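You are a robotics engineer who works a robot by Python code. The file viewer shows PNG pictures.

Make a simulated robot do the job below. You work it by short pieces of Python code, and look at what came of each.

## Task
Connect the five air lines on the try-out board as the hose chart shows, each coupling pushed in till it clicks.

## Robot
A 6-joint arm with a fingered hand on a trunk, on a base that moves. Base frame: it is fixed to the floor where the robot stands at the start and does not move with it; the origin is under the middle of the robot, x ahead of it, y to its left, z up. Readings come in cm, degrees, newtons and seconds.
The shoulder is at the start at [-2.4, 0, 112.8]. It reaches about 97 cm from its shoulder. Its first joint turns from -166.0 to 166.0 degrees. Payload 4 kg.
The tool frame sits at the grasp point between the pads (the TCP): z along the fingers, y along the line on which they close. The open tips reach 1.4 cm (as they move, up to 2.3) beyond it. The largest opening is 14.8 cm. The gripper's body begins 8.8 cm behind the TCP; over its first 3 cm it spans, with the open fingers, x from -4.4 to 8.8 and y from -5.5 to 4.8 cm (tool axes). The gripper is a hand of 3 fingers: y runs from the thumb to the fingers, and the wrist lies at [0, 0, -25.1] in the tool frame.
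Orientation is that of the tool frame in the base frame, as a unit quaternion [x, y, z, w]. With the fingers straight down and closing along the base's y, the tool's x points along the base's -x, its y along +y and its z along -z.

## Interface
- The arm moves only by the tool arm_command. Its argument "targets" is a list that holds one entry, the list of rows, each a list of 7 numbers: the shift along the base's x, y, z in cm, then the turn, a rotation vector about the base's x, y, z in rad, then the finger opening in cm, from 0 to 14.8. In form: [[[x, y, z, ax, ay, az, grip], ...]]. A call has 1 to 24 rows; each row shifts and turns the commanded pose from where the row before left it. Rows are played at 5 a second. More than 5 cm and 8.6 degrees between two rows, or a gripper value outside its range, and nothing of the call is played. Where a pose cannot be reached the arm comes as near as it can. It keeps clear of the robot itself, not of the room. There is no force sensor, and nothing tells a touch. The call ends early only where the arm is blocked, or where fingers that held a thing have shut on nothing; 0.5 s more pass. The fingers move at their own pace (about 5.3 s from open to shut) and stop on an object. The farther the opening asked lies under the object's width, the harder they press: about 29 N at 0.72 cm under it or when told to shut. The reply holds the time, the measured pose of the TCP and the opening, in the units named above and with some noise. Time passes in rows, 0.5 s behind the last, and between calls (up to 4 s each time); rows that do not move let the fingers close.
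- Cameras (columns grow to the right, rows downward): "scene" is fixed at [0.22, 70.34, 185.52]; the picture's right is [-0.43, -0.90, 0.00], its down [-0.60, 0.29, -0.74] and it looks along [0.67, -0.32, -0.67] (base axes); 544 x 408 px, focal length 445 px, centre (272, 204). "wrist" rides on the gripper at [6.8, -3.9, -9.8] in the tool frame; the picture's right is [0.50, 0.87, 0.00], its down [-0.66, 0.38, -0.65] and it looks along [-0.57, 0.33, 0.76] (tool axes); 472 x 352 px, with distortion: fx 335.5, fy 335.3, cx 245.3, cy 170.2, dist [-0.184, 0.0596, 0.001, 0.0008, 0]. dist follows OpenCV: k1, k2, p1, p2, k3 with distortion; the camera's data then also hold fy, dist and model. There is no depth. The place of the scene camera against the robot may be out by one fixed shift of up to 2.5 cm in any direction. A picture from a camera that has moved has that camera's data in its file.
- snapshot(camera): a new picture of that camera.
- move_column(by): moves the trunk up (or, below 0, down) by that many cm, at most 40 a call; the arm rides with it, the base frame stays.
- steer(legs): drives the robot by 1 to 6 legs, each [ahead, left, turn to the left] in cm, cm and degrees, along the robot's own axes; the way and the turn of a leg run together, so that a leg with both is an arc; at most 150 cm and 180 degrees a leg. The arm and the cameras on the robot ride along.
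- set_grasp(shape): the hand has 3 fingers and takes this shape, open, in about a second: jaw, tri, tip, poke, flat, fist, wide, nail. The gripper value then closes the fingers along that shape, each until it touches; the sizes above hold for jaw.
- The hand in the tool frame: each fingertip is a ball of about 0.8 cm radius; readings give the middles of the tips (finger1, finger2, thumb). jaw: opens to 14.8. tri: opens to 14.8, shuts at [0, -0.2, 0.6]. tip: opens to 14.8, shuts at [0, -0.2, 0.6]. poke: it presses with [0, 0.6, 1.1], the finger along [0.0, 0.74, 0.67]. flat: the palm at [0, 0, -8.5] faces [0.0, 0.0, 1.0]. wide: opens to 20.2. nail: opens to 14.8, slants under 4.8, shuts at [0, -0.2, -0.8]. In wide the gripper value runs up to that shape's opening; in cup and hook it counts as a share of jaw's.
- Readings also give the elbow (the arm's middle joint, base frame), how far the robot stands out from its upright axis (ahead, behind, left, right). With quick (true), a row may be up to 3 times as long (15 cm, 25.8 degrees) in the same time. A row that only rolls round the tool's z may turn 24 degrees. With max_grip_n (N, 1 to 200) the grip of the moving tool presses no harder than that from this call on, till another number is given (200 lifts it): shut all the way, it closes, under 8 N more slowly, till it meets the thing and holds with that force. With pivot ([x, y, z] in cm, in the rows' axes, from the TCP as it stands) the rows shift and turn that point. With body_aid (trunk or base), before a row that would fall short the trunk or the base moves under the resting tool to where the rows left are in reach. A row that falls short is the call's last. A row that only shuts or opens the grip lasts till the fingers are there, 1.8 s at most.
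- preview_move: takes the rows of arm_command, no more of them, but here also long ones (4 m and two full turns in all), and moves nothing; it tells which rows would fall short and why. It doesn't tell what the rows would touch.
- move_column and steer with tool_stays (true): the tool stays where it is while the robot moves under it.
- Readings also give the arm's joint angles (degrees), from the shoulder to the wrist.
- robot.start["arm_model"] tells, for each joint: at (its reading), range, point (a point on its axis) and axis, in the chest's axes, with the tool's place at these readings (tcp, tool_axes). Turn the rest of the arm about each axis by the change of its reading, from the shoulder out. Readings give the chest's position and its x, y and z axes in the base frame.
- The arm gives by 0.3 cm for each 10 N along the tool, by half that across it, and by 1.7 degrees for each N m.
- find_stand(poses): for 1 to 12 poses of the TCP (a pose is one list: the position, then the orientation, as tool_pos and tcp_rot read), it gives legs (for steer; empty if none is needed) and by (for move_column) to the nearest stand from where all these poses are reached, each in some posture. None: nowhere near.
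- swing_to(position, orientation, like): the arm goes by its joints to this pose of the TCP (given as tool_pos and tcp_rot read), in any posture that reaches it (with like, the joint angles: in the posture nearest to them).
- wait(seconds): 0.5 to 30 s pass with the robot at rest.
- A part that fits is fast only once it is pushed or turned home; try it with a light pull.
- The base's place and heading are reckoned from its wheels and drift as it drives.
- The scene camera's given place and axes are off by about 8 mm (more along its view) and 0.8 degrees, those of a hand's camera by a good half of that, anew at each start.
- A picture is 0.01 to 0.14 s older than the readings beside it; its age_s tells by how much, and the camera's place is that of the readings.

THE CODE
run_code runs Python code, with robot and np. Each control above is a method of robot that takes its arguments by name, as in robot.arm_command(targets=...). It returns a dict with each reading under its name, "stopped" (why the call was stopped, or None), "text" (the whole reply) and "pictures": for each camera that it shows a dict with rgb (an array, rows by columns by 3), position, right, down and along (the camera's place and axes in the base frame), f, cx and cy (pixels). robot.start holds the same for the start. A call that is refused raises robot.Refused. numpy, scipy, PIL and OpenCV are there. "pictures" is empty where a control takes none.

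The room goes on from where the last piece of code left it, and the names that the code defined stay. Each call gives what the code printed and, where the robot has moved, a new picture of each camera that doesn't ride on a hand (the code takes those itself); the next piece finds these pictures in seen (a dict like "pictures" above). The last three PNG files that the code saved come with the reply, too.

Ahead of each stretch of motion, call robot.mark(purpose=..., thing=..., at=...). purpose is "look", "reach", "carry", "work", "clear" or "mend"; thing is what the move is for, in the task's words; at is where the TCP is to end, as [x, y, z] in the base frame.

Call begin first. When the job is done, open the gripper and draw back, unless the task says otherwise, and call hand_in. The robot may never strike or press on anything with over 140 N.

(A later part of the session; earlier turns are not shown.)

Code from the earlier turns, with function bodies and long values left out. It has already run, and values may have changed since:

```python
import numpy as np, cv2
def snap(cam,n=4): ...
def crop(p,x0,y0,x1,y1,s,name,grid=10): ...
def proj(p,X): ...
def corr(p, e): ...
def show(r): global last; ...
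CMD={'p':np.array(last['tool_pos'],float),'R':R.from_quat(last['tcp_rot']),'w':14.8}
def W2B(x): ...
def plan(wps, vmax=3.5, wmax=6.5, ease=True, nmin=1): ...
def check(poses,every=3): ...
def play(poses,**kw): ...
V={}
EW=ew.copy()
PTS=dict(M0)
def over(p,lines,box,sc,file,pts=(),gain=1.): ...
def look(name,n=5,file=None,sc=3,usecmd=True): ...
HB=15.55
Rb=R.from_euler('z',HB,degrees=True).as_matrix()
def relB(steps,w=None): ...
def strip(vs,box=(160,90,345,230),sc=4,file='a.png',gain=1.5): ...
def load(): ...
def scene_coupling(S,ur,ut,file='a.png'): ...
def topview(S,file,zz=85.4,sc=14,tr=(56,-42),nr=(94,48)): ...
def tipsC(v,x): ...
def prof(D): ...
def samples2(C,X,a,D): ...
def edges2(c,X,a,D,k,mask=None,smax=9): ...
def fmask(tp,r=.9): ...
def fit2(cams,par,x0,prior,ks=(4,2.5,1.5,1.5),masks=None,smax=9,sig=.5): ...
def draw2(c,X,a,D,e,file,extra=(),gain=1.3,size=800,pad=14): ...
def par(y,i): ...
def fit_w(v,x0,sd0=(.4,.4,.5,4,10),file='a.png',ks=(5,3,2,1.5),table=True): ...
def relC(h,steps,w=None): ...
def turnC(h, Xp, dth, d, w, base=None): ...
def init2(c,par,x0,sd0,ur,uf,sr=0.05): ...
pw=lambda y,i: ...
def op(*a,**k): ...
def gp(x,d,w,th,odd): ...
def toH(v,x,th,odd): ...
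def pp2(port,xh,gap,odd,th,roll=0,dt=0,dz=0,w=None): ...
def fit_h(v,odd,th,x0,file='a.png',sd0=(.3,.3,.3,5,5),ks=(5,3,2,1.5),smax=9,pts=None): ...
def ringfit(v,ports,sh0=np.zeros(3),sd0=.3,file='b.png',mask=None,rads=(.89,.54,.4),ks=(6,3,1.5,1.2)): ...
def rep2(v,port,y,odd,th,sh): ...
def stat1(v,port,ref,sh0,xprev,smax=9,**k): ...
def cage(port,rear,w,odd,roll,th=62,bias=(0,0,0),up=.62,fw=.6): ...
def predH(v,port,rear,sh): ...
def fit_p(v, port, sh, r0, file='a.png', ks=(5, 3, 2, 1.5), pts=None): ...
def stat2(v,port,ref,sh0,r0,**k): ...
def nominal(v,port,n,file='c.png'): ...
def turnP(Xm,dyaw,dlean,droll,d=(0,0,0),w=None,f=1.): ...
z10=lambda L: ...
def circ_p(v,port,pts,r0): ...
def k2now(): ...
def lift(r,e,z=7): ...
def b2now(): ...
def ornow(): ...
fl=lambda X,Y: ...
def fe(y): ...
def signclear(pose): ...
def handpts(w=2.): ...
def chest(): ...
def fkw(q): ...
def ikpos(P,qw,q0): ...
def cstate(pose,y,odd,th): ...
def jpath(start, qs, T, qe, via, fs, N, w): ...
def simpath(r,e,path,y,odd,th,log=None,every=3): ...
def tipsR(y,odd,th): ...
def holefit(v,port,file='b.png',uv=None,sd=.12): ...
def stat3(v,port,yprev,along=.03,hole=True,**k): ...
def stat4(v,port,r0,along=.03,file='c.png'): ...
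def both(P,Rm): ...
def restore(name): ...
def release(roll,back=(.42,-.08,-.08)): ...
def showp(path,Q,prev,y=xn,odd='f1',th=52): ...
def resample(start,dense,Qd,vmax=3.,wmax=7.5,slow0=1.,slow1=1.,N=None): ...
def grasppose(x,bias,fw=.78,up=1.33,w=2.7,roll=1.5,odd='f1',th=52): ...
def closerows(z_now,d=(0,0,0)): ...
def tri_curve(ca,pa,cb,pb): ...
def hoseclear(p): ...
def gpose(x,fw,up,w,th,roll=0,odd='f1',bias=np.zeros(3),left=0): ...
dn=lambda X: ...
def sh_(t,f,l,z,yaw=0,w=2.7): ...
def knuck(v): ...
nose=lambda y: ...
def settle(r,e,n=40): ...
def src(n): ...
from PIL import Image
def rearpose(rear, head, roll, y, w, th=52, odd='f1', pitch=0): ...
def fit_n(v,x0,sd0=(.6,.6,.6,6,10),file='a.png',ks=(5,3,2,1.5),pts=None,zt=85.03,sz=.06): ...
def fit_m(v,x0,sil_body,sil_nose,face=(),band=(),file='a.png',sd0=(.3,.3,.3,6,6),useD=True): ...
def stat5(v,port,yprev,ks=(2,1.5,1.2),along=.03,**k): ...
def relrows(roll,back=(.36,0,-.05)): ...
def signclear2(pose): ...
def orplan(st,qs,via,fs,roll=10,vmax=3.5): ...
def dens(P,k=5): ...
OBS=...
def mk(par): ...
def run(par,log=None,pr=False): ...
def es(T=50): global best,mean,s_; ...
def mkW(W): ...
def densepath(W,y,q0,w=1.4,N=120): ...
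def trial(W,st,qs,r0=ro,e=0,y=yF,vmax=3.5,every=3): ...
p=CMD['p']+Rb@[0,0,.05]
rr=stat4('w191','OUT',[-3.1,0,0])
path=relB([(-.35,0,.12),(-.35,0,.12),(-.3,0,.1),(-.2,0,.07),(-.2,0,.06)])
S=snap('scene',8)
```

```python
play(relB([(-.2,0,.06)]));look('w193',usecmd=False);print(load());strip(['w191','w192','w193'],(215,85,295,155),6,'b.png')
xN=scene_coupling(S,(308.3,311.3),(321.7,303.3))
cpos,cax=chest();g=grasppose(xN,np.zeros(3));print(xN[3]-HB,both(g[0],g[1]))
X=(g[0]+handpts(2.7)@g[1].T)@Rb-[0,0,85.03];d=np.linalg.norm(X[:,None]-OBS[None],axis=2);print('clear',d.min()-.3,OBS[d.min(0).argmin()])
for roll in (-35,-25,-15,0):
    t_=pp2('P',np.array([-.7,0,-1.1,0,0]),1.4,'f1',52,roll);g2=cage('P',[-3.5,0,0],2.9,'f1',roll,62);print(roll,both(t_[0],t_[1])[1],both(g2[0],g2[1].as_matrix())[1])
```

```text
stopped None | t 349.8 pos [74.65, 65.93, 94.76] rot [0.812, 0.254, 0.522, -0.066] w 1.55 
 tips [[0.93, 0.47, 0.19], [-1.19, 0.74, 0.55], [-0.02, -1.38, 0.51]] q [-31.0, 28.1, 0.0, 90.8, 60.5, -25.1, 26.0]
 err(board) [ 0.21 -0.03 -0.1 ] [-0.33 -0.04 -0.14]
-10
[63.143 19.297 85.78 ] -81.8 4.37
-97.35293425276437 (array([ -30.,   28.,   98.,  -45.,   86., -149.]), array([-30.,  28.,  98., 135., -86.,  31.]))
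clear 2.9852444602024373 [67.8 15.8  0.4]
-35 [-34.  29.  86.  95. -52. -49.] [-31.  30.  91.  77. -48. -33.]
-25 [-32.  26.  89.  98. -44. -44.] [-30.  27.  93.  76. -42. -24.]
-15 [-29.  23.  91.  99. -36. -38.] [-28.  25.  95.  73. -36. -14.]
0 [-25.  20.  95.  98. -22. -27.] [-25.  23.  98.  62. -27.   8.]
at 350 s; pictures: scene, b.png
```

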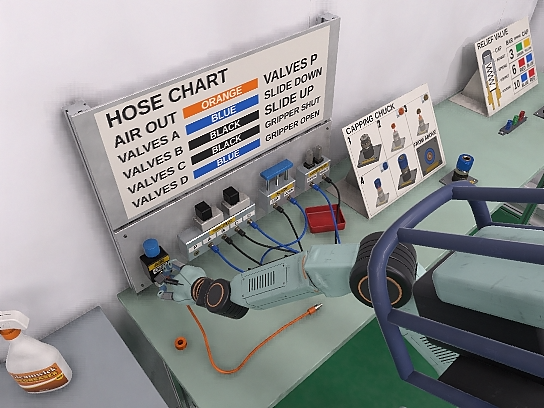

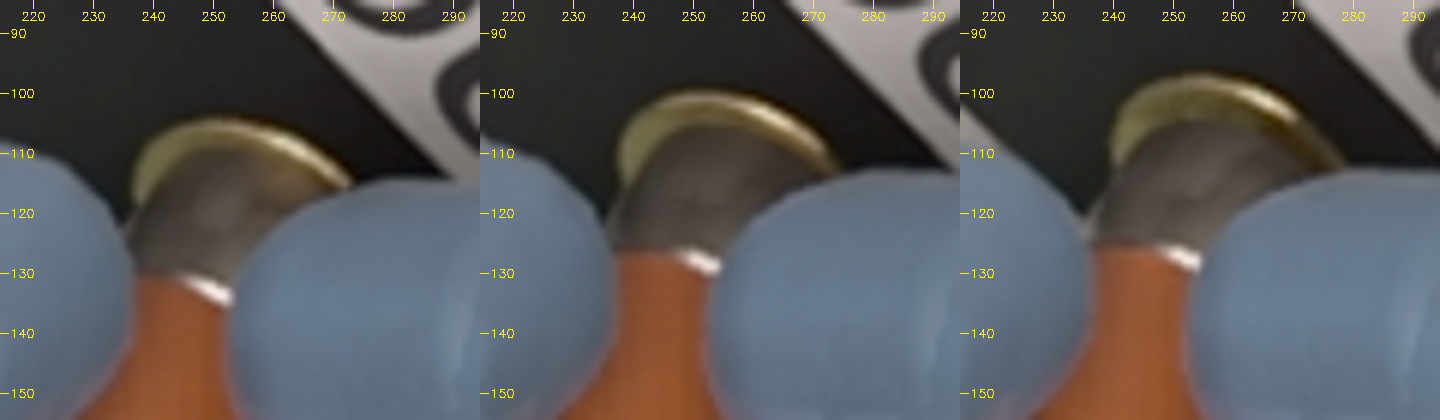

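```python
path=relB([(.35,0,-.1),(.35,0,-.12),(.3,0,-.12),(.3,0,-.12),(.25,0,-.09),(.2,0,-.06),(.2,0,-.06)])
robot.mark(purpose='work',thing='orange air line coupling into AIR OUT',at=path[-1][0].round(1).tolist())
play(path,max_grip_n=22)
rr=stat4('w194','OUT',[-3.0,0,0]);nominal('w194','OUT',-3.0);strip(['w191','w193','w194'],(215,85,295,155),6,'b.png')
```

```text
stopped None | t 351.5 pos [75.17, 66.09, 94.76] rot [0.81, 0.254, 0.525, -0.069] w 1.81 
 tips [[0.81, 0.34, 0.21], [-1.12, 0.53, 0.41], [-0.04, -1.5, 0.54]] q [-30.4, 29.3, 0.0, 89.0, 60.5, -24.2, 25.6]
 err(board) [-1.2  -0.02  0.57] [-0.04 -0.44  0.07]
face shift [-0.009  0.007  0.042] corr 0.93 n 3413
rear [-2.914 -0.025 -0.195] depth 1.33 mouth [0.013 0.001] sd [0.039 0.024 0.078] n 21 
 tips [[1.37, -0.42, 1.51], [0.69, -0.98, -0.25], [0.86, 1.27, 0.44]]
sh [-0.105 -0.107 -0.074] tcp-port [-1.963 -0.201  0.692] actual-cmd [-1.113  0.091  0.713] load 31
at 352 s; pictures: scene, a.png, c.png, b.png
```

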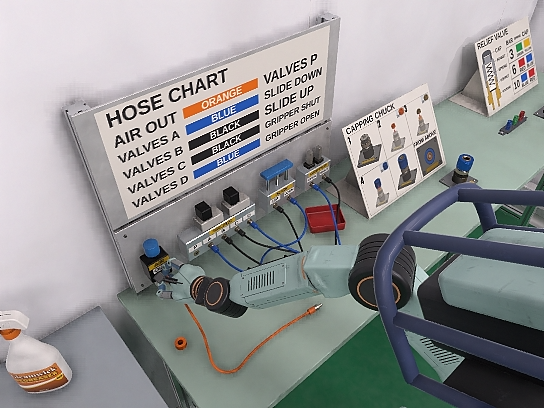

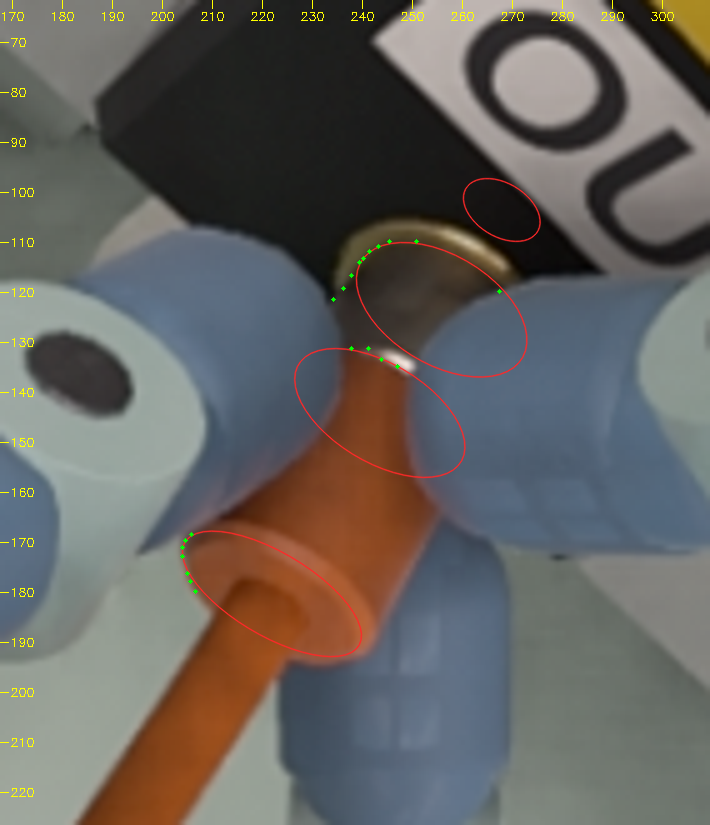

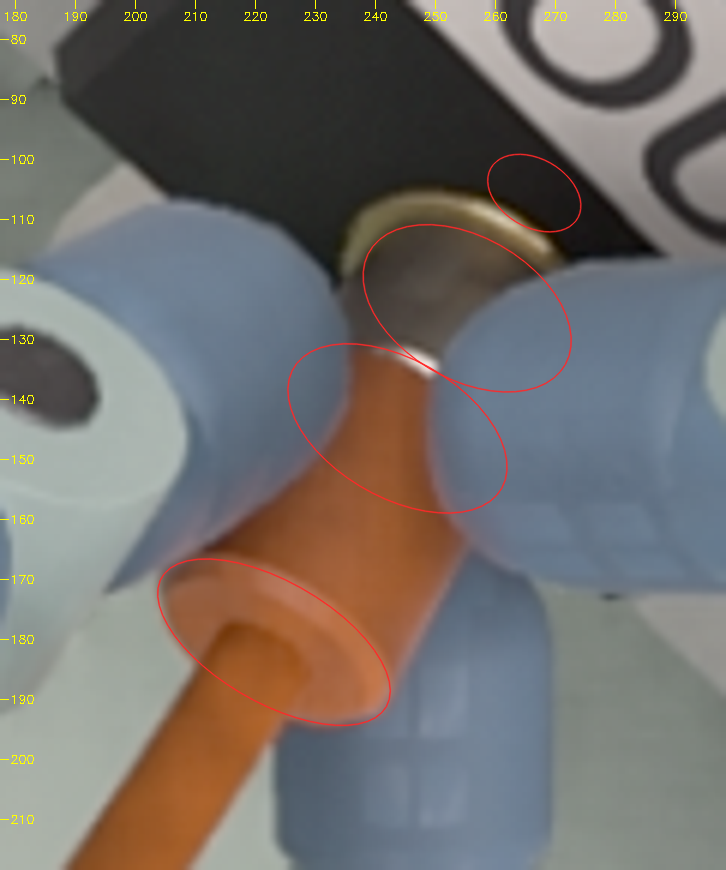

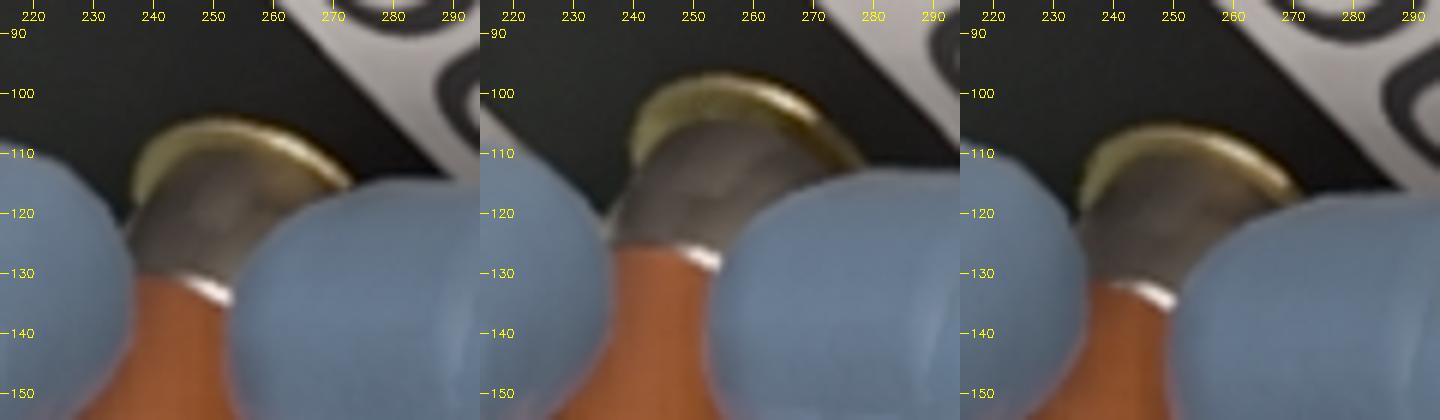

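```python
path=relB([(-.4,0,.15),(-.4,0,.15),(-.35,0,.14),(-.3,0,.11),(-.25,0,.09),(-.25,0,.08)])
robot.mark(purpose='work',thing='light pull on the coupling in AIR OUT',at=path[-1][0].round(1).tolist())
play(path)
rr=stat4('w195','OUT',[-3.0,0,0]);nominal('w195','OUT',-3.0);strip(['w193','w194','w195'],(215,85,295,155),6,'b.png')
```

```text
stopped None | t 353.2 pos [74.75, 65.9, 94.84] rot [0.811, 0.254, 0.523, -0.067] w 1.65 
 tips [[0.94, 0.58, 0.32], [-1.13, 0.79, 0.39], [0.0, -1.47, 0.53]] q [-31.0, 28.1, 0.0, 90.8, 60.3, -25.1, 26.1]
 err(board) [ 0.3  -0.09 -0.07] [-0.23 -0.19 -0.06]
face shift [-0.006  0.002  0.015] corr 0.97 n 3989
rear [-2.67  -0.189 -0.514] depth 1.57 mouth [-0.021  0.018] sd [0.048 0.034 0.083] n 18 
 tips [[1.13, -0.33, 1.86], [0.15, -1.06, 0.21], [0.44, 1.32, 0.76]]
sh [-0.109 -0.11  -0.094] tcp-port [-2.385 -0.221  0.728] actual-cmd [0.415 0.071 0.029] load -12
at 353 s; pictures: scene, a.png, c.png, b.png
```

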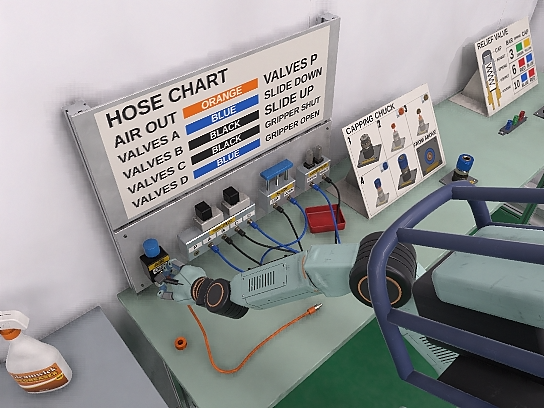

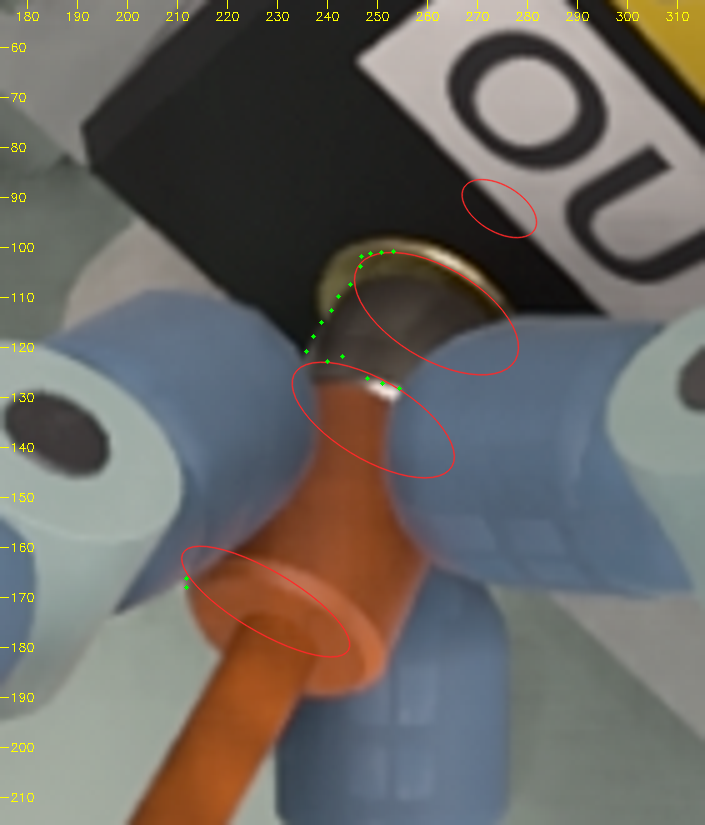

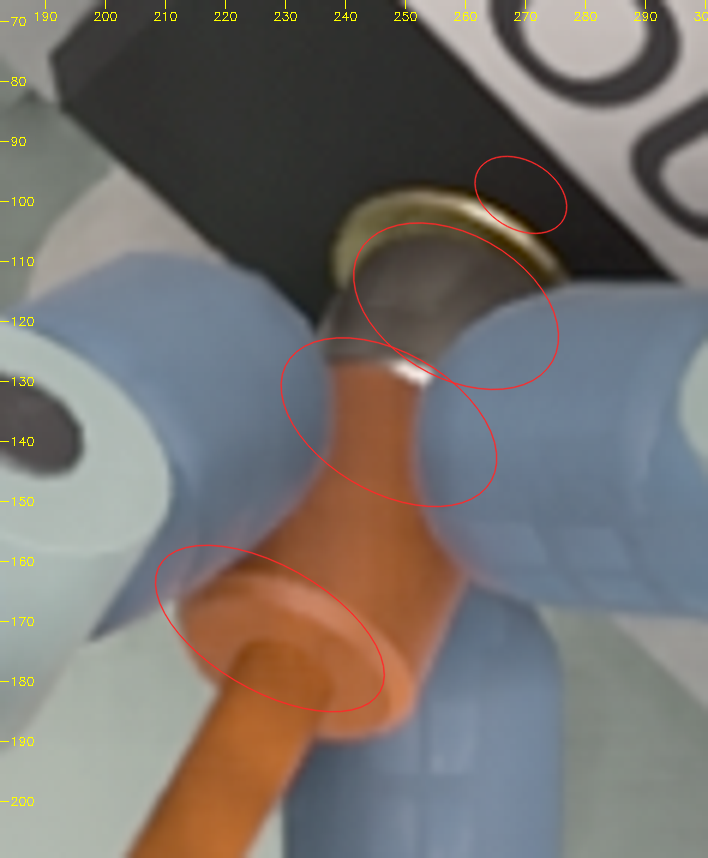

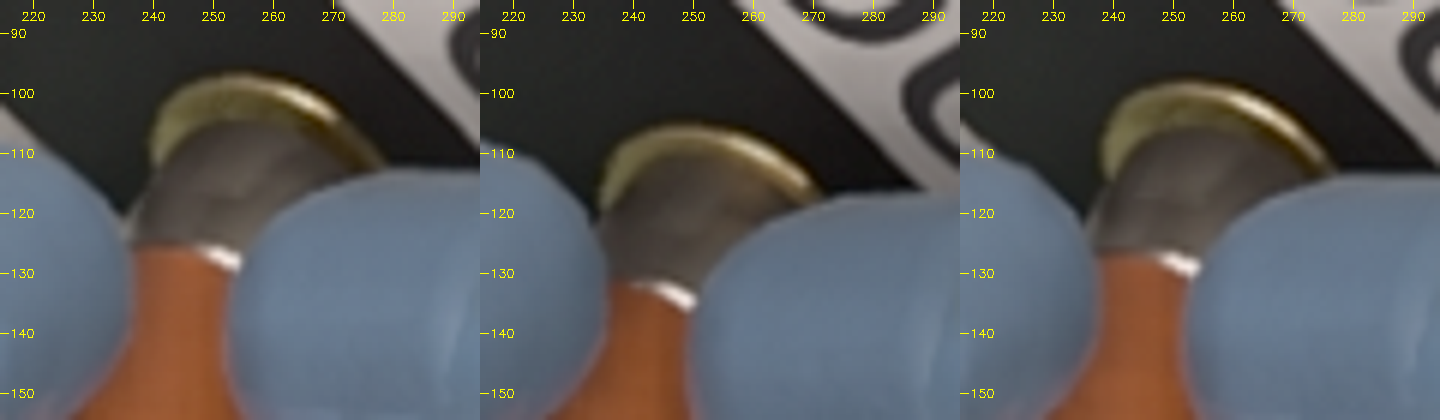

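```python
path=relB([(-.2,.06,-.08),(-.25,.03,-.06)])
robot.mark(purpose='mend',thing='orange air line coupling that did not latch in AIR OUT',at=(CMD['p']+Rb@[-2,0,0]).round(1).tolist())
play(path);TH=62
y1,e=stat5('w196','OUT',np.array([-.75,.05,-.55,0,0]),smax=3.1,ks=(3,2,1.5));nominal('w196','OUT',e[0]-4.24)
```

```text
stopped None | t 354.3 pos [73.85, 65.76, 94.79] rot [0.811, 0.255, 0.522, -0.068] w 1.64 
 tips [[0.66, 0.44, 0.22], [-1.22, 0.67, 0.49], [-0.02, -1.52, 0.52]] q [-31.4, 27.3, 0.0, 92.4, 59.9, -25.5, 26.9]
 err(board) [-0.16 -0.07  0.02] [-0.2  -0.08  0.1 ]
in hand [-1.06   0.12  -0.434  2.522  1.905] sd [0.054 0.054 0.083 0.989 1.334] rms 0.5 n 20 
 tips [[1.44, -0.25, 1.07], [0.87, -1.35, -0.44], [0.98, 1.03, -0.48]] nose [ 3.173  0.307 -0.293]
face shift [ 0.085 -0.024 -0.001] corr 1.0 n 4356
sh [-0.064 -0.118 -0.064]
nose [-0.171  0.291  0.451] rear [-4.405  0.148  0.263] yaw,pitch [1.9 2.5]
tcp-port [-3.344 -0.097  0.638] actual-cmd [-0.094  0.105  0.079] load 1
read tips in coupling [[1.65, -0.24, 0.98], [1.08, -1.36, -0.47], [1.19, 1.13, -0.54]] D [1.   1.44 1.25]
at 354 s; pictures: scene, a.png, c.png
```

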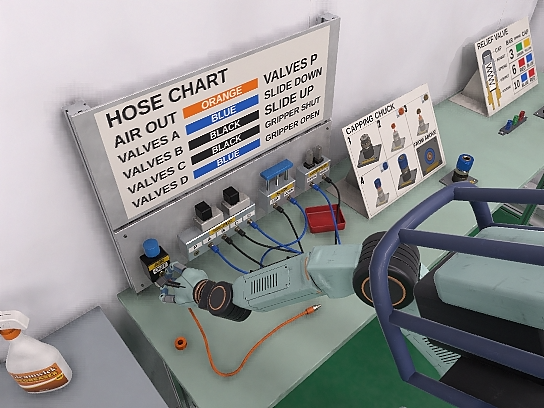

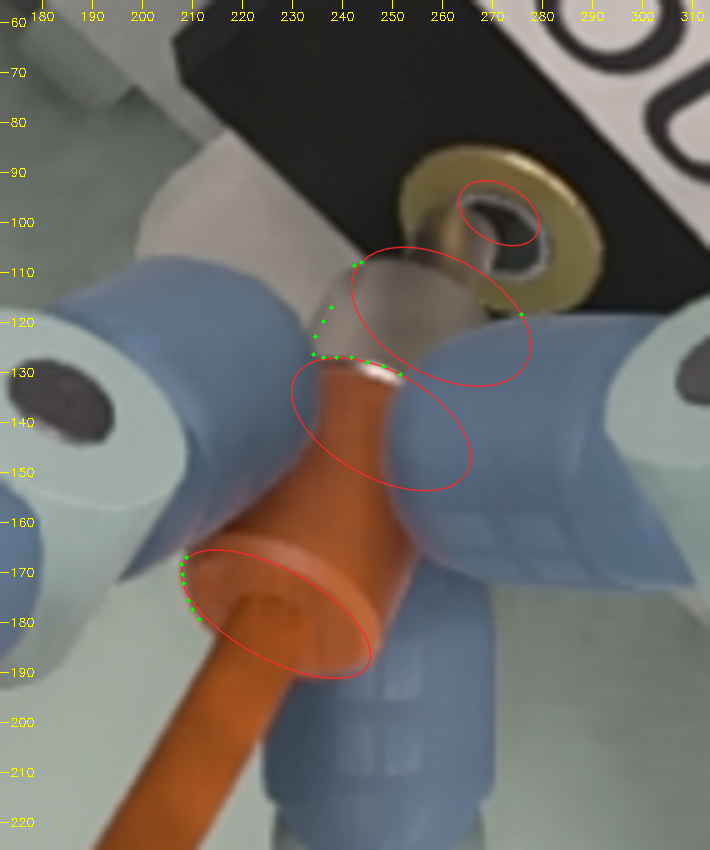

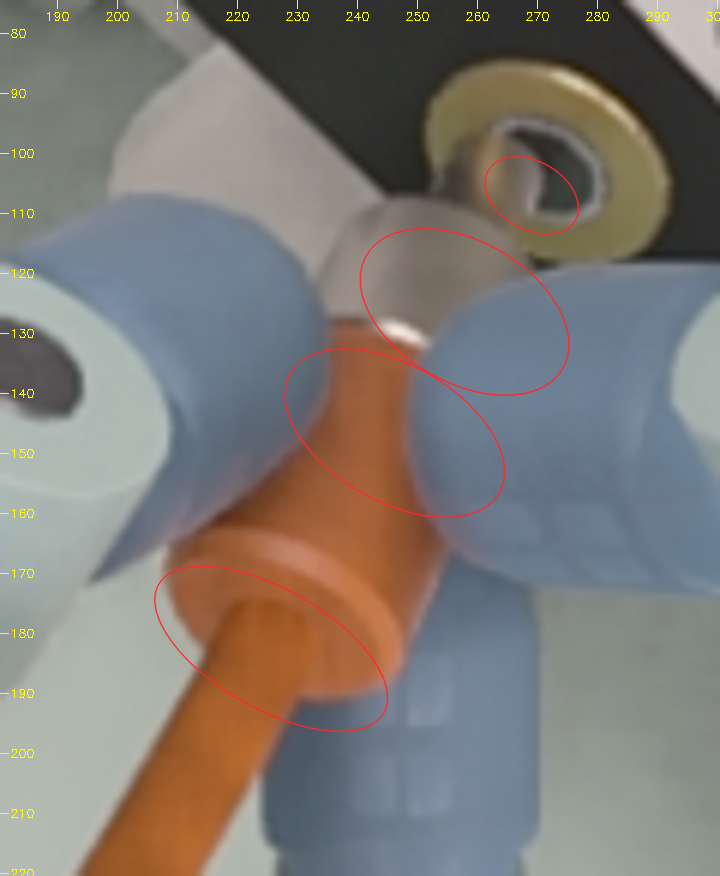

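```python
def aligned(v,port,sh=None,size=(64,84),sc=5,gain=1.6):
    # picture turned so that the port's axis points up, centred on the port
    c=corr(V[v],EW);sh=V[v].get('sh',np.array([-.08,-.08,-.06])) if sh is None else sh
    u=proj(c,PTS[port]+Rb@sh+np.outer([0,-1],Rb[:,0]));a=(u[1]-u[0]);a/=np.linalg.norm(a);b=np.array([a[1],-a[0]])
    X,Y=np.meshgrid((np.arange(size[0]*sc)/sc-size[0]/2),(np.arange(size[1]*sc)/sc-24));U=(u[0]+X[...,None]*b+Y[...,None]*a).astype(np.float32)
    I=np.clip(cv2.remap(V[v]['rgb'].astype(np.float32),U[...,0],U[...,1],cv2.INTER_CUBIC)*gain,0,255).astype(np.uint8)
    cv2.putText(I,'%s %s %d'%(v,port,round((V[v]['read']['chest axes'][0][2]+.2044)*1e4)),(3,14),0,.5,(255,255,0));return I
prs=[('B','w20','w21'),('UP','w38','w39'),('DOWN','w71','w72'),('A','w97','w98'),('SHUT','w115','w117'),('C','w130','w131'),('D','w162','w163'),('OPEN','w176','w177'),('OUT','w191','w192')]
ims=[np.hstack([aligned(a,p_,size=(52,56)),aligned(b,p_,size=(52,56))]) for p_,a,b in prs]
Image.fromarray(np.vstack([np.hstack(ims[i:i+3]) for i in (0,3,6)])).save('a.png')
for k in ['w%d'%i for i in range(12,44)]:
    if k in V: r_=V[k]['read'];print(k,r_['clock'],W2B(np.array(r_['tool_pos'])).round(2),r_['width'],V[k]['cmd']['w'],round((r_['chest axes'][0][2]+.2044)*1e4))
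```

```text
w12 18.6 [80.79 13.73 88.41] 1.59 1.2 0
w13 22.4 [86.63 24.12 97.56] 1.74 1.2 1
w14 24.1 [88.64 24.17 95.36] 1.73 1.2 -1
w15 25.3 [89.67 24.3  95.29] 1.46 1.2 7
w16 26.4 [89.15 24.39 95.47] 2.28 2.4 0
w17 28.6 [89.45 24.19 95.03] 1.91 1.2 3
w18 29.6 [89.71 24.3  95.15] 2.06 1.2 16
w19 30.6 [90.13 24.22 95.05] 2.03 1.2 16
w20 31.2 [90.19 24.24 95.07] 2.03 1.2 21
w21 32.3 [89.86 24.29 95.18] 1.92 1.2 -7
w22 37.0 [75.39 14.11 89.75] 4.12 4.0 1
w23 39.3 [75.16 13.23 86.77] 2.34 1.2 3
w24 43.9 [86.72  5.4  97.31] 1.73 1.2 0
w25 46.3 [88.29  5.34 95.34] 1.71 1.2 1
w26 48.4 [89.38  5.48 95.29] 1.77 1.2 5
w27 49.0 [89.63  5.58 95.35] 1.81 1.2 7
w28 50.0 [89.97  5.46 95.39] 1.8 1.2 15
w29 52.3 [89.36  5.51 94.93] 2.16 1.2 2
w30 53.8 [90.14  5.49 95.09] 2.19 1.2 11
w31 55.0 [88.96  5.57 94.46] 3.18 3.2 0
w32 56.7 [89.36  5.58 94.8 ] 2.04 1.2 3
w33 58.1 [90.08  5.51 95.12] 2.15 1.2 20
w34 59.2 [90.21  5.53 95.13] 2.2 1.0 25
w35 62.8 [87.78  5.57 94.95] 0.74 0.6 1
w36 64.0 [88.21  5.48 94.91] 0.95 0.6 19
w37 64.6 [88.39  5.53 94.94] 1.04 0.6 27
w38 65.3 [88.41  5.56 94.99] 1.03 0.6 22
w39 66.2 [88.71  5.57 95.18] 0.99 0.6 15
w40 67.2 [88.04  5.67 95.12] 0.65 0.6 -1
w41 68.5 [86.61  5.6  95.63] 3.32 3.3 1
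w42 70.9 [ 78.49   9.4  100.15] 3.85 3.881548519467719 0
w43 75.2 [67.99 18.75 90.76] 4.17 4.2 0
at 354 s; pictures: a.png
```

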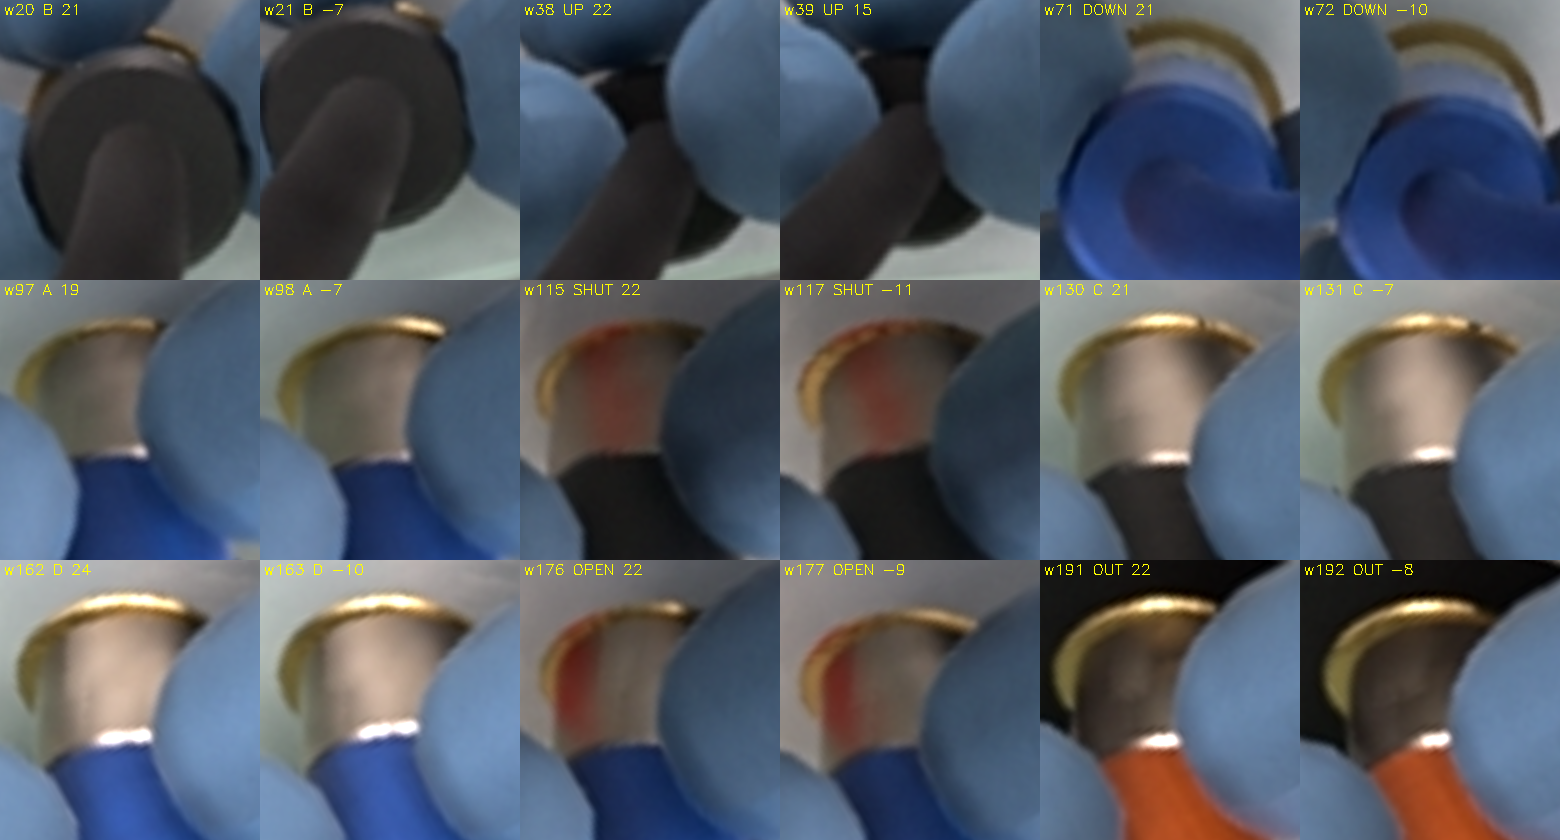

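```python
play(relB([(-.4,-.05,0),(-.7,-.1,0),(-.5,-.05,0)]))
look('w197',usecmd=False);over(V['w197'],[],(190,40,320,210),7,'c.png',gain=1.5)
yF=fit_h('w197','f1',62,np.array([-.9,.15,-.4,3,-5.]),ks=(3,2,1.5),pts=((228,178),(251,121)));tipsR(yF,'f1',62)
sh,ry=holefit('w197','OUT');sh=sh+.03*ry;V['w197']['sh']=sh;rep2('w197','OUT',yF,'f1',62,sh);print(W2B(V['w197']['P']-CMD['p']))
```

```text
stopped None | t 355.3 pos [72.27, 65.18, 94.88] rot [0.811, 0.255, 0.522, -0.068] w 1.68 
 tips [[0.75, 0.46, 0.22], [-1.28, 0.57, 0.51], [-0.02, -1.52, 0.52]] q [-32.2, 25.4, 0.0, 96.0, 57.8, -27.0, 29.6]
 err(board) [-0.23 -0.01  0.11] [-0.2  -0.08  0.1 ]
in hand [-0.97   0.126 -0.449 -0.851 -5.425] sd [0.059 0.05  0.082 0.301 0.522] rms 0.42 n 45 
 tips [[1.18, -0.25, 1.27], [0.91, -1.31, -0.41], [0.88, 1.1, -0.36]] nose [ 3.25   0.063 -0.85 ]
read tips in coupling [[1.47, -0.13, 1.27], [1.1, -1.24, -0.42], [1.09, 1.2, -0.38]] D [1.27 1.31 1.26]
hole px [280.5  76.4] shift [-0.064 -0.039 -0.06 ] ray [ 0.744 -0.228 -0.629]
nose [-1.728 -0.014 -0.111] rear [-5.949 -0.087  0.29 ] yaw,pitch [ 1.  -5.4]
[-0.169  0.014  0.04 ]
at 355 s; pictures: scene, c.png, a.png, b.png
```

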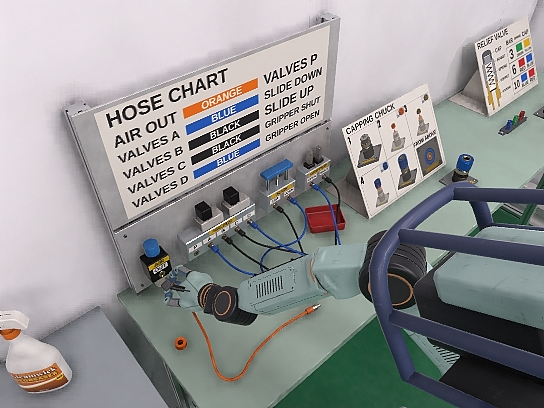

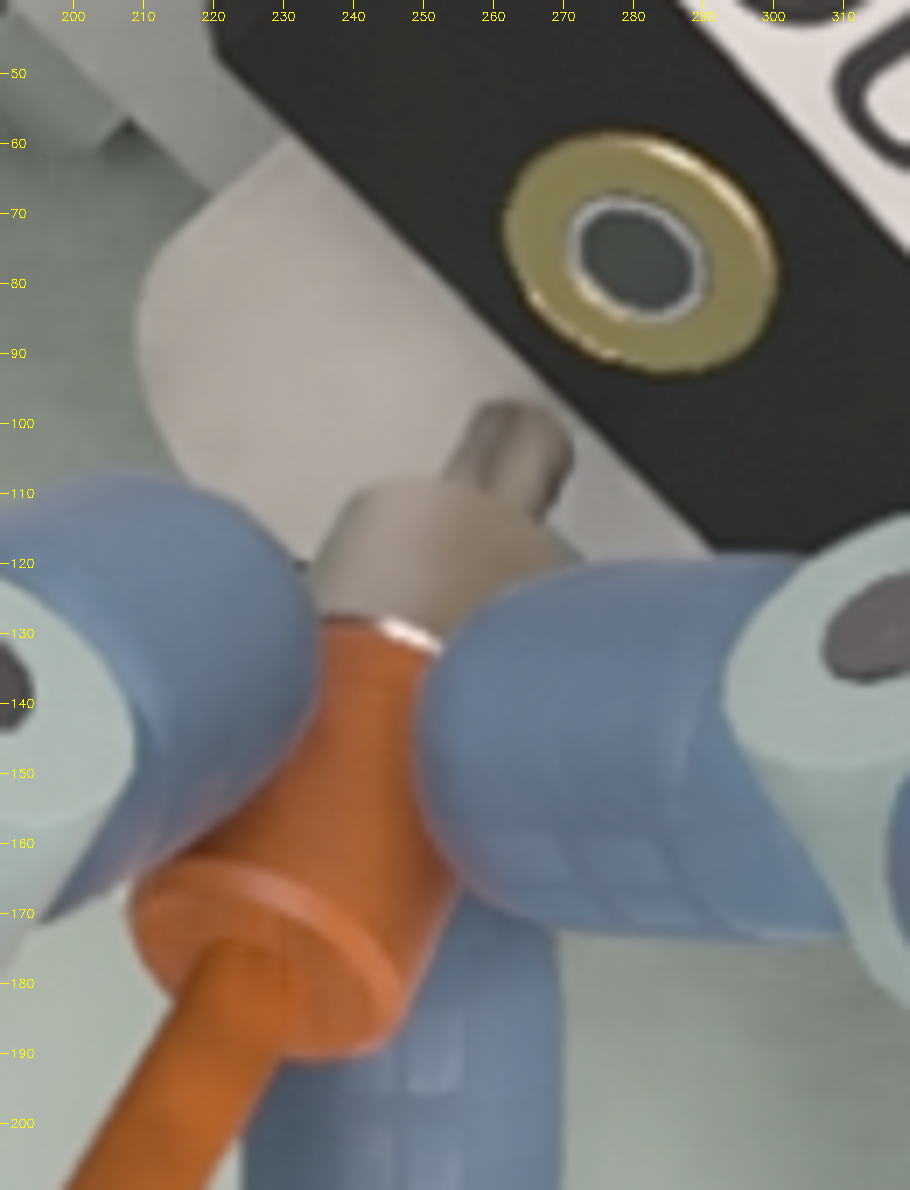

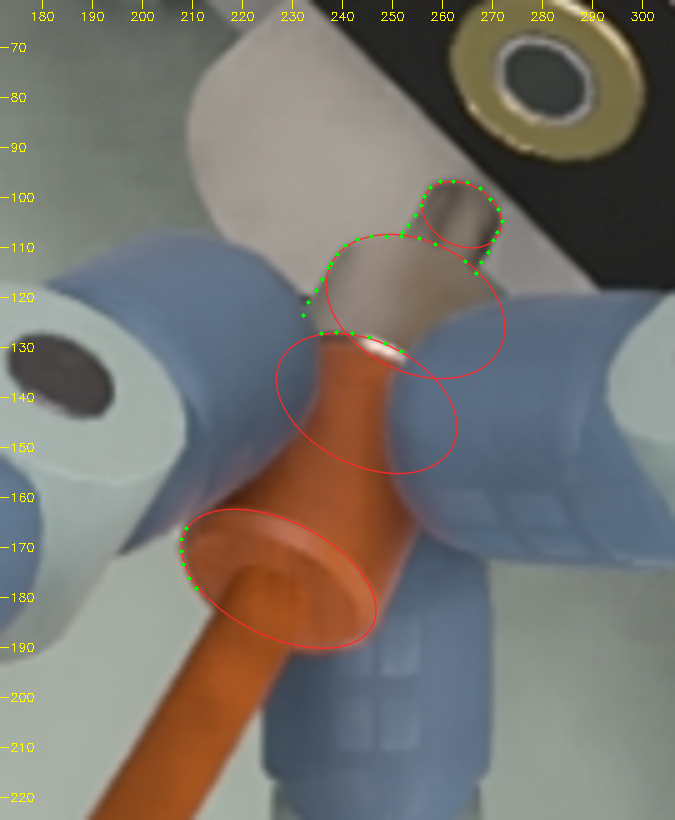

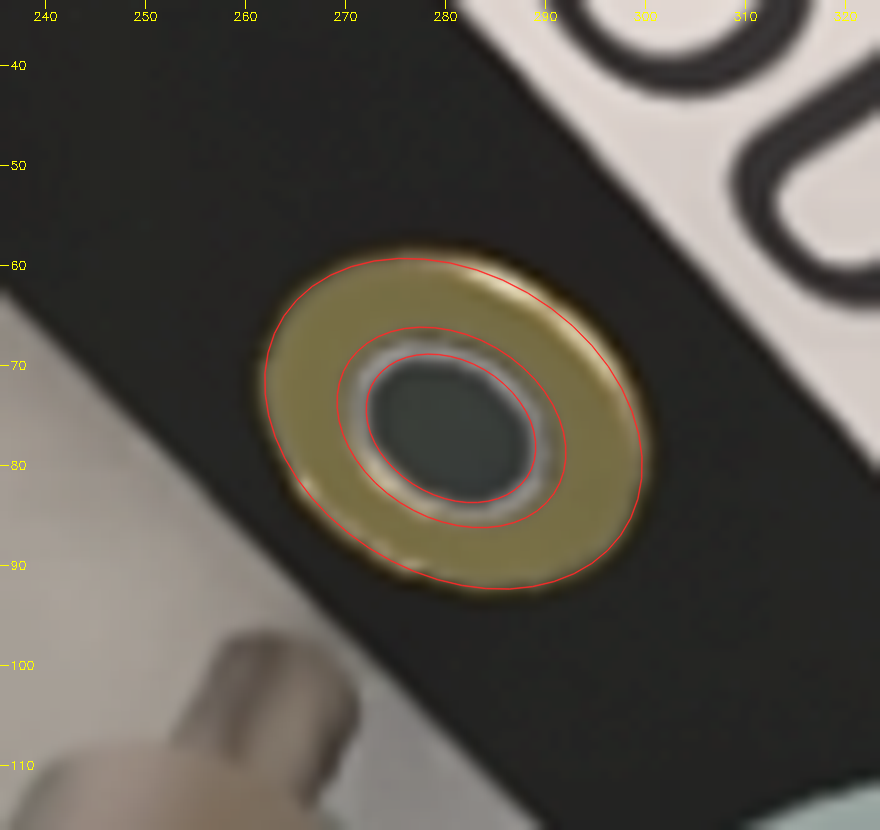

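```python
REF='w197';SHR=sh
yy=yF.copy();t_=pp2('OUT',yy,.4,'f1',62,18);t_=(t_[0]+Rb@[.11,-.09,-.09],t_[1],1.2)
path=plan([t_],vmax=.55,wmax=2.5);check(path,1)
robot.mark(purpose='work',thing='orange air line coupling into AIR OUT',at=(path[-1][0]+Rb@[1.6,0,0]).round(1).tolist())
play(path)
yF,e=stat5('w198','OUT',yF)
```

```text
0 tcp [87.5 43.4 94.7] cam [ 80.6  47.4 104.4] wr [ 65.2  39.9 105.6] q [-32.  26.  95.  56. -28.  32.] e 0.0 dq 2
1 tcp [88.  43.4 94.7] cam [ 80.7  47.5 104.1] wr [ 65.3  40.  104.8] q [-32.  27.  95.  53. -30.  35.] e 0.0 dq 3
2 tcp [88.4 43.5 94.6] cam [ 80.9  47.5 103.8] wr [ 65.3  40.1 104.1] q [-32.  28.  95.  50. -32.  37.] e 0.0 dq 3
3 tcp [88.6 43.5 94.6] cam [ 80.9  47.5 103.7] wr [ 65.4  40.2 103.7] q [-32.  29.  95.  48. -33.  39.] e 0.0 dq 1
stopped None | t 356.4 pos [73.47, 65.49, 94.72] rot [0.788, 0.245, 0.561, -0.065] w 1.68 
 tips [[0.71, 0.41, 0.25], [-1.28, 0.57, 0.51], [-0.02, -1.52, 0.52]] q [-32.1, 28.1, 0.0, 95.7, 48.3, -33.0, 38.6]
 err(board) [-0.24 -0.07  0.12] [0.06 0.07 0.22]
in hand [-0.965  0.126 -0.477 -0.482 -4.935] sd [0.047 0.042 0.067 0.312 0.494] rms 0.45 n 49 
 tips [[1.2, -0.1, 1.29], [0.9, -1.3, -0.32], [0.83, 1.15, -0.27]] nose [ 3.259  0.091 -0.842]
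face shift [-0.046 -0.083  0.072] corr 1.0 n 4780
sh [-0.042 -0.144 -0.044]
nose [-0.422  0.04   0.011] rear [-4.662  0.013 -0.022] yaw,pitch [0.4 0.4]
tcp-port [-3.742 -0.266  0.48 ] actual-cmd [-0.138  0.097  0.092] load -1
read tips in coupling [[1.47, -0.11, 1.22], [1.08, -1.25, -0.4], [1.08, 1.19, -0.36]] D [1.22 1.31 1.24]
at 356 s; pictures: scene, a.png
```

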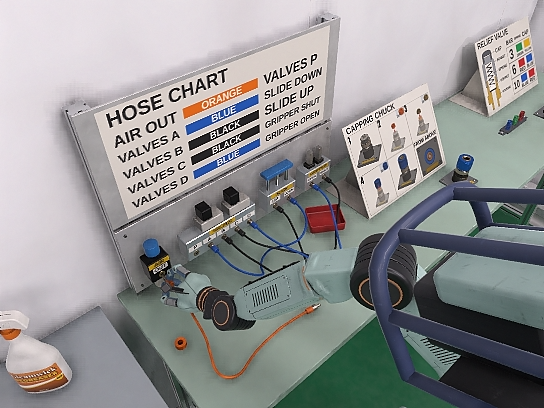

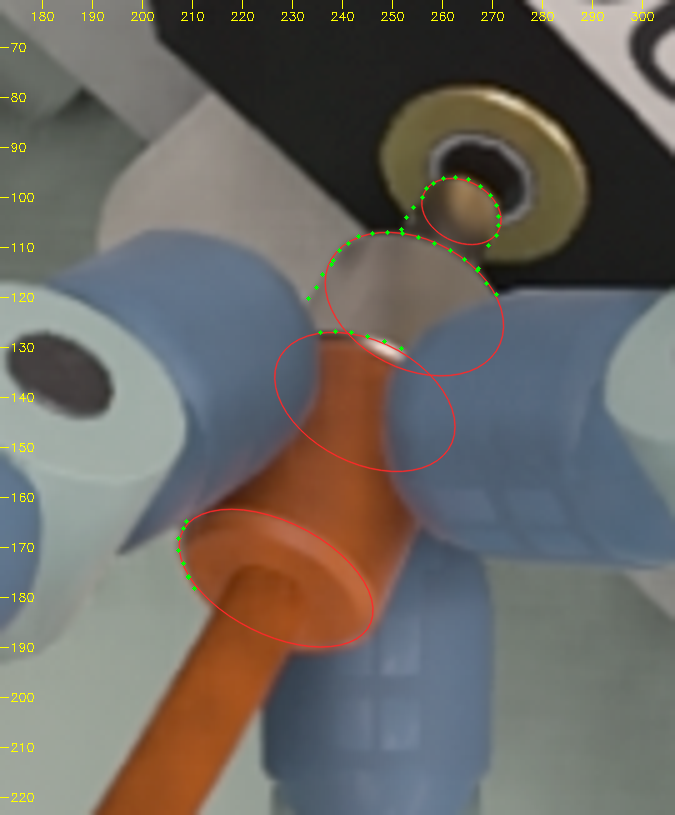

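```python
path=relB([(.22,-.03,0),(.22,0,0),(.22,0,0)])
play(path);l0=load();print(l0);assert l0<4
path=relB([(.24,0,-.03),(.24,0,-.05),(.24,0,-.07),(.24,0,-.07),(.24,0,-.06)])
play(path)
y1,e=stat5('w199','OUT',yF+[-.1,0,0,0,0],smax=3.1,ks=(3,2,1.5));nominal('w199','OUT',e[0]-4.24)
```

```text
stopped None | t 357.5 pos [74.01, 65.64, 94.69] rot [0.788, 0.245, 0.561, -0.064] w 1.66 
 tips [[0.71, 0.41, 0.25], [-1.28, 0.57, 0.51], [-0.02, -1.52, 0.52]] q [-31.8, 28.6, 0.0, 94.6, 48.4, -32.4, 38.2]
 err(board) [-0.34 -0.04  0.09] [-0.03  0.07  0.16]
3
stopped None | t 359.0 pos [74.6, 65.85, 94.72] rot [0.787, 0.244, 0.563, -0.064] w 1.76 
 tips [[0.73, 0.34, 0.08], [-1.34, 0.47, 0.44], [-0.02, -1.52, 0.52]] q [-31.3, 29.5, 0.0, 93.0, 48.3, -31.7, 38.0]
 err(board) [-0.91  0.    0.4 ] [ 0.03 -0.2   0.08]
in hand [-1.124  0.225 -0.446 -1.425 -5.125] sd [0.056 0.056 0.089 0.625 0.945] rms 0.48 n 27 
 tips [[1.25, -0.22, 1.27], [0.9, -1.28, -0.28], [0.95, 0.99, -0.28]] nose [ 3.098  0.12  -0.825]
face shift [-0.099 -0.046 -0.036] corr 0.99 n 4371
sh [-0.117 -0.101 -0.136]
nose [0.617 0.04  0.131] rear [-3.623  0.08   0.111] yaw,pitch [-0.5  0.3]
tcp-port [-2.543 -0.287  0.573] actual-cmd [-0.799  0.105  0.465] load 19
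read tips in coupling [[1.47, -0.11, 1.25], [1.16, -1.27, -0.48], [1.23, 1.11, -0.38]] D [1.26 1.36 1.17]
at 359 s; pictures: scene, a.png, c.png
```

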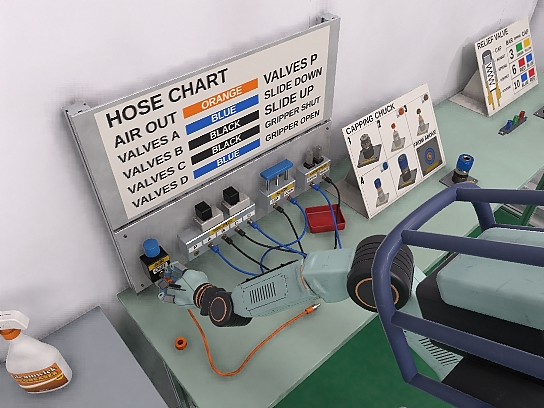

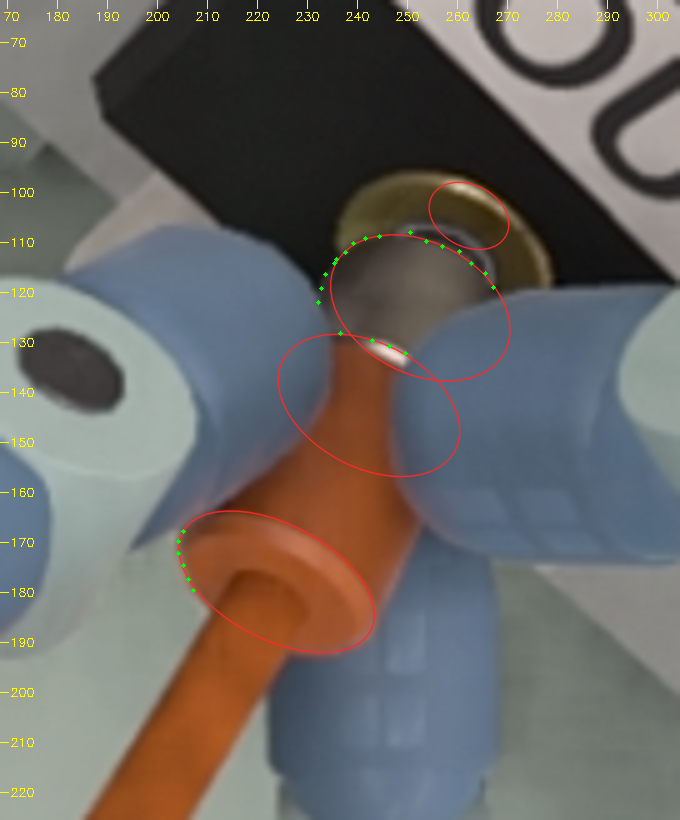

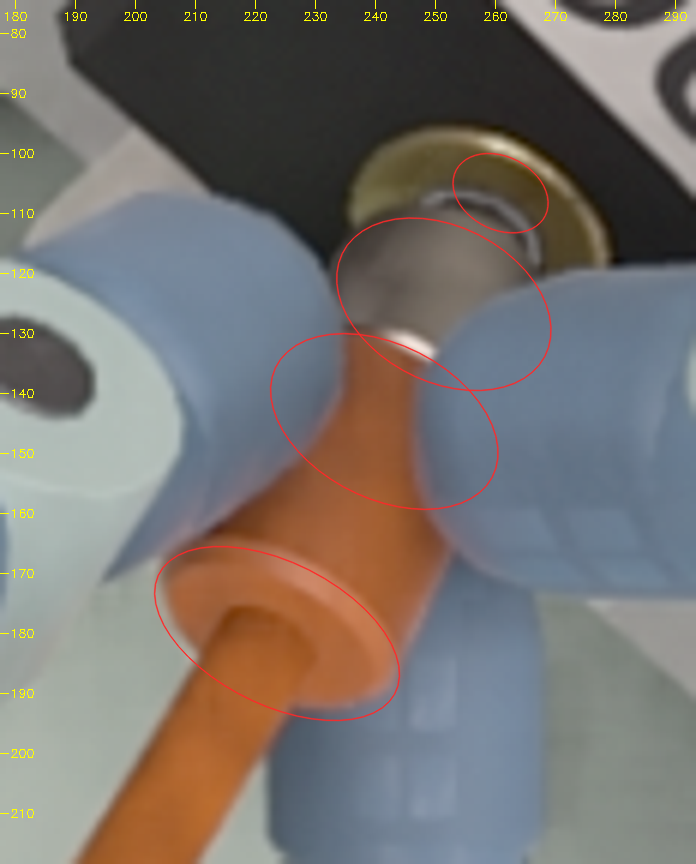

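```python
path=relB([(.19,0,-.08),(.19,0,-.05),(.19,0,-.04),(.19,0,-.04),(.19,0,-.04)])
play(path)
y2_,e=stat5('w200','OUT',y1,smax=3.1,ks=(2,1.5,1.2));nominal('w200','OUT',-3.0);strip(['w194','w199','w200'],(215,85,295,155),6,'b.png')
```

```text
stopped None | t 360.3 pos [75.08, 65.98, 94.79] rot [0.786, 0.245, 0.564, -0.066] w 1.8 
 tips [[0.73, 0.34, 0.08], [-1.23, 0.6, 0.42], [-0.02, -1.52, 0.52]] q [-30.9, 30.3, 0.0, 91.7, 48.2, -31.1, 37.8]
 err(board) [-1.37  0.    0.72] [ 0.14 -0.34  0.32]
in hand [-1.161  0.164 -0.49   0.854 -1.561] sd [0.054 0.053 0.083 0.669 0.974] rms 0.48 n 26 
 tips [[1.32, -0.24, 1.3], [0.92, -1.34, -0.32], [1.0, 1.05, -0.36]] nose [ 3.077  0.227 -0.606]
face shift [-0.095 -0.002  0.024] corr 0.98 n 4172
sh [-0.084 -0.068 -0.106]
nose [1.048 0.113 0.463] rear [-3.179  0.061  0.127] yaw,pitch [0.7 4.5]
tcp-port [-2.068 -0.259  0.657] actual-cmd [-1.274  0.133  0.799] load 32
read tips in coupling [[1.57, -0.12, 1.2], [1.16, -1.32, -0.35], [1.28, 1.12, -0.41]] D [1.21 1.36 1.19]
at 360 s; pictures: scene, a.png, c.png, b.png
```

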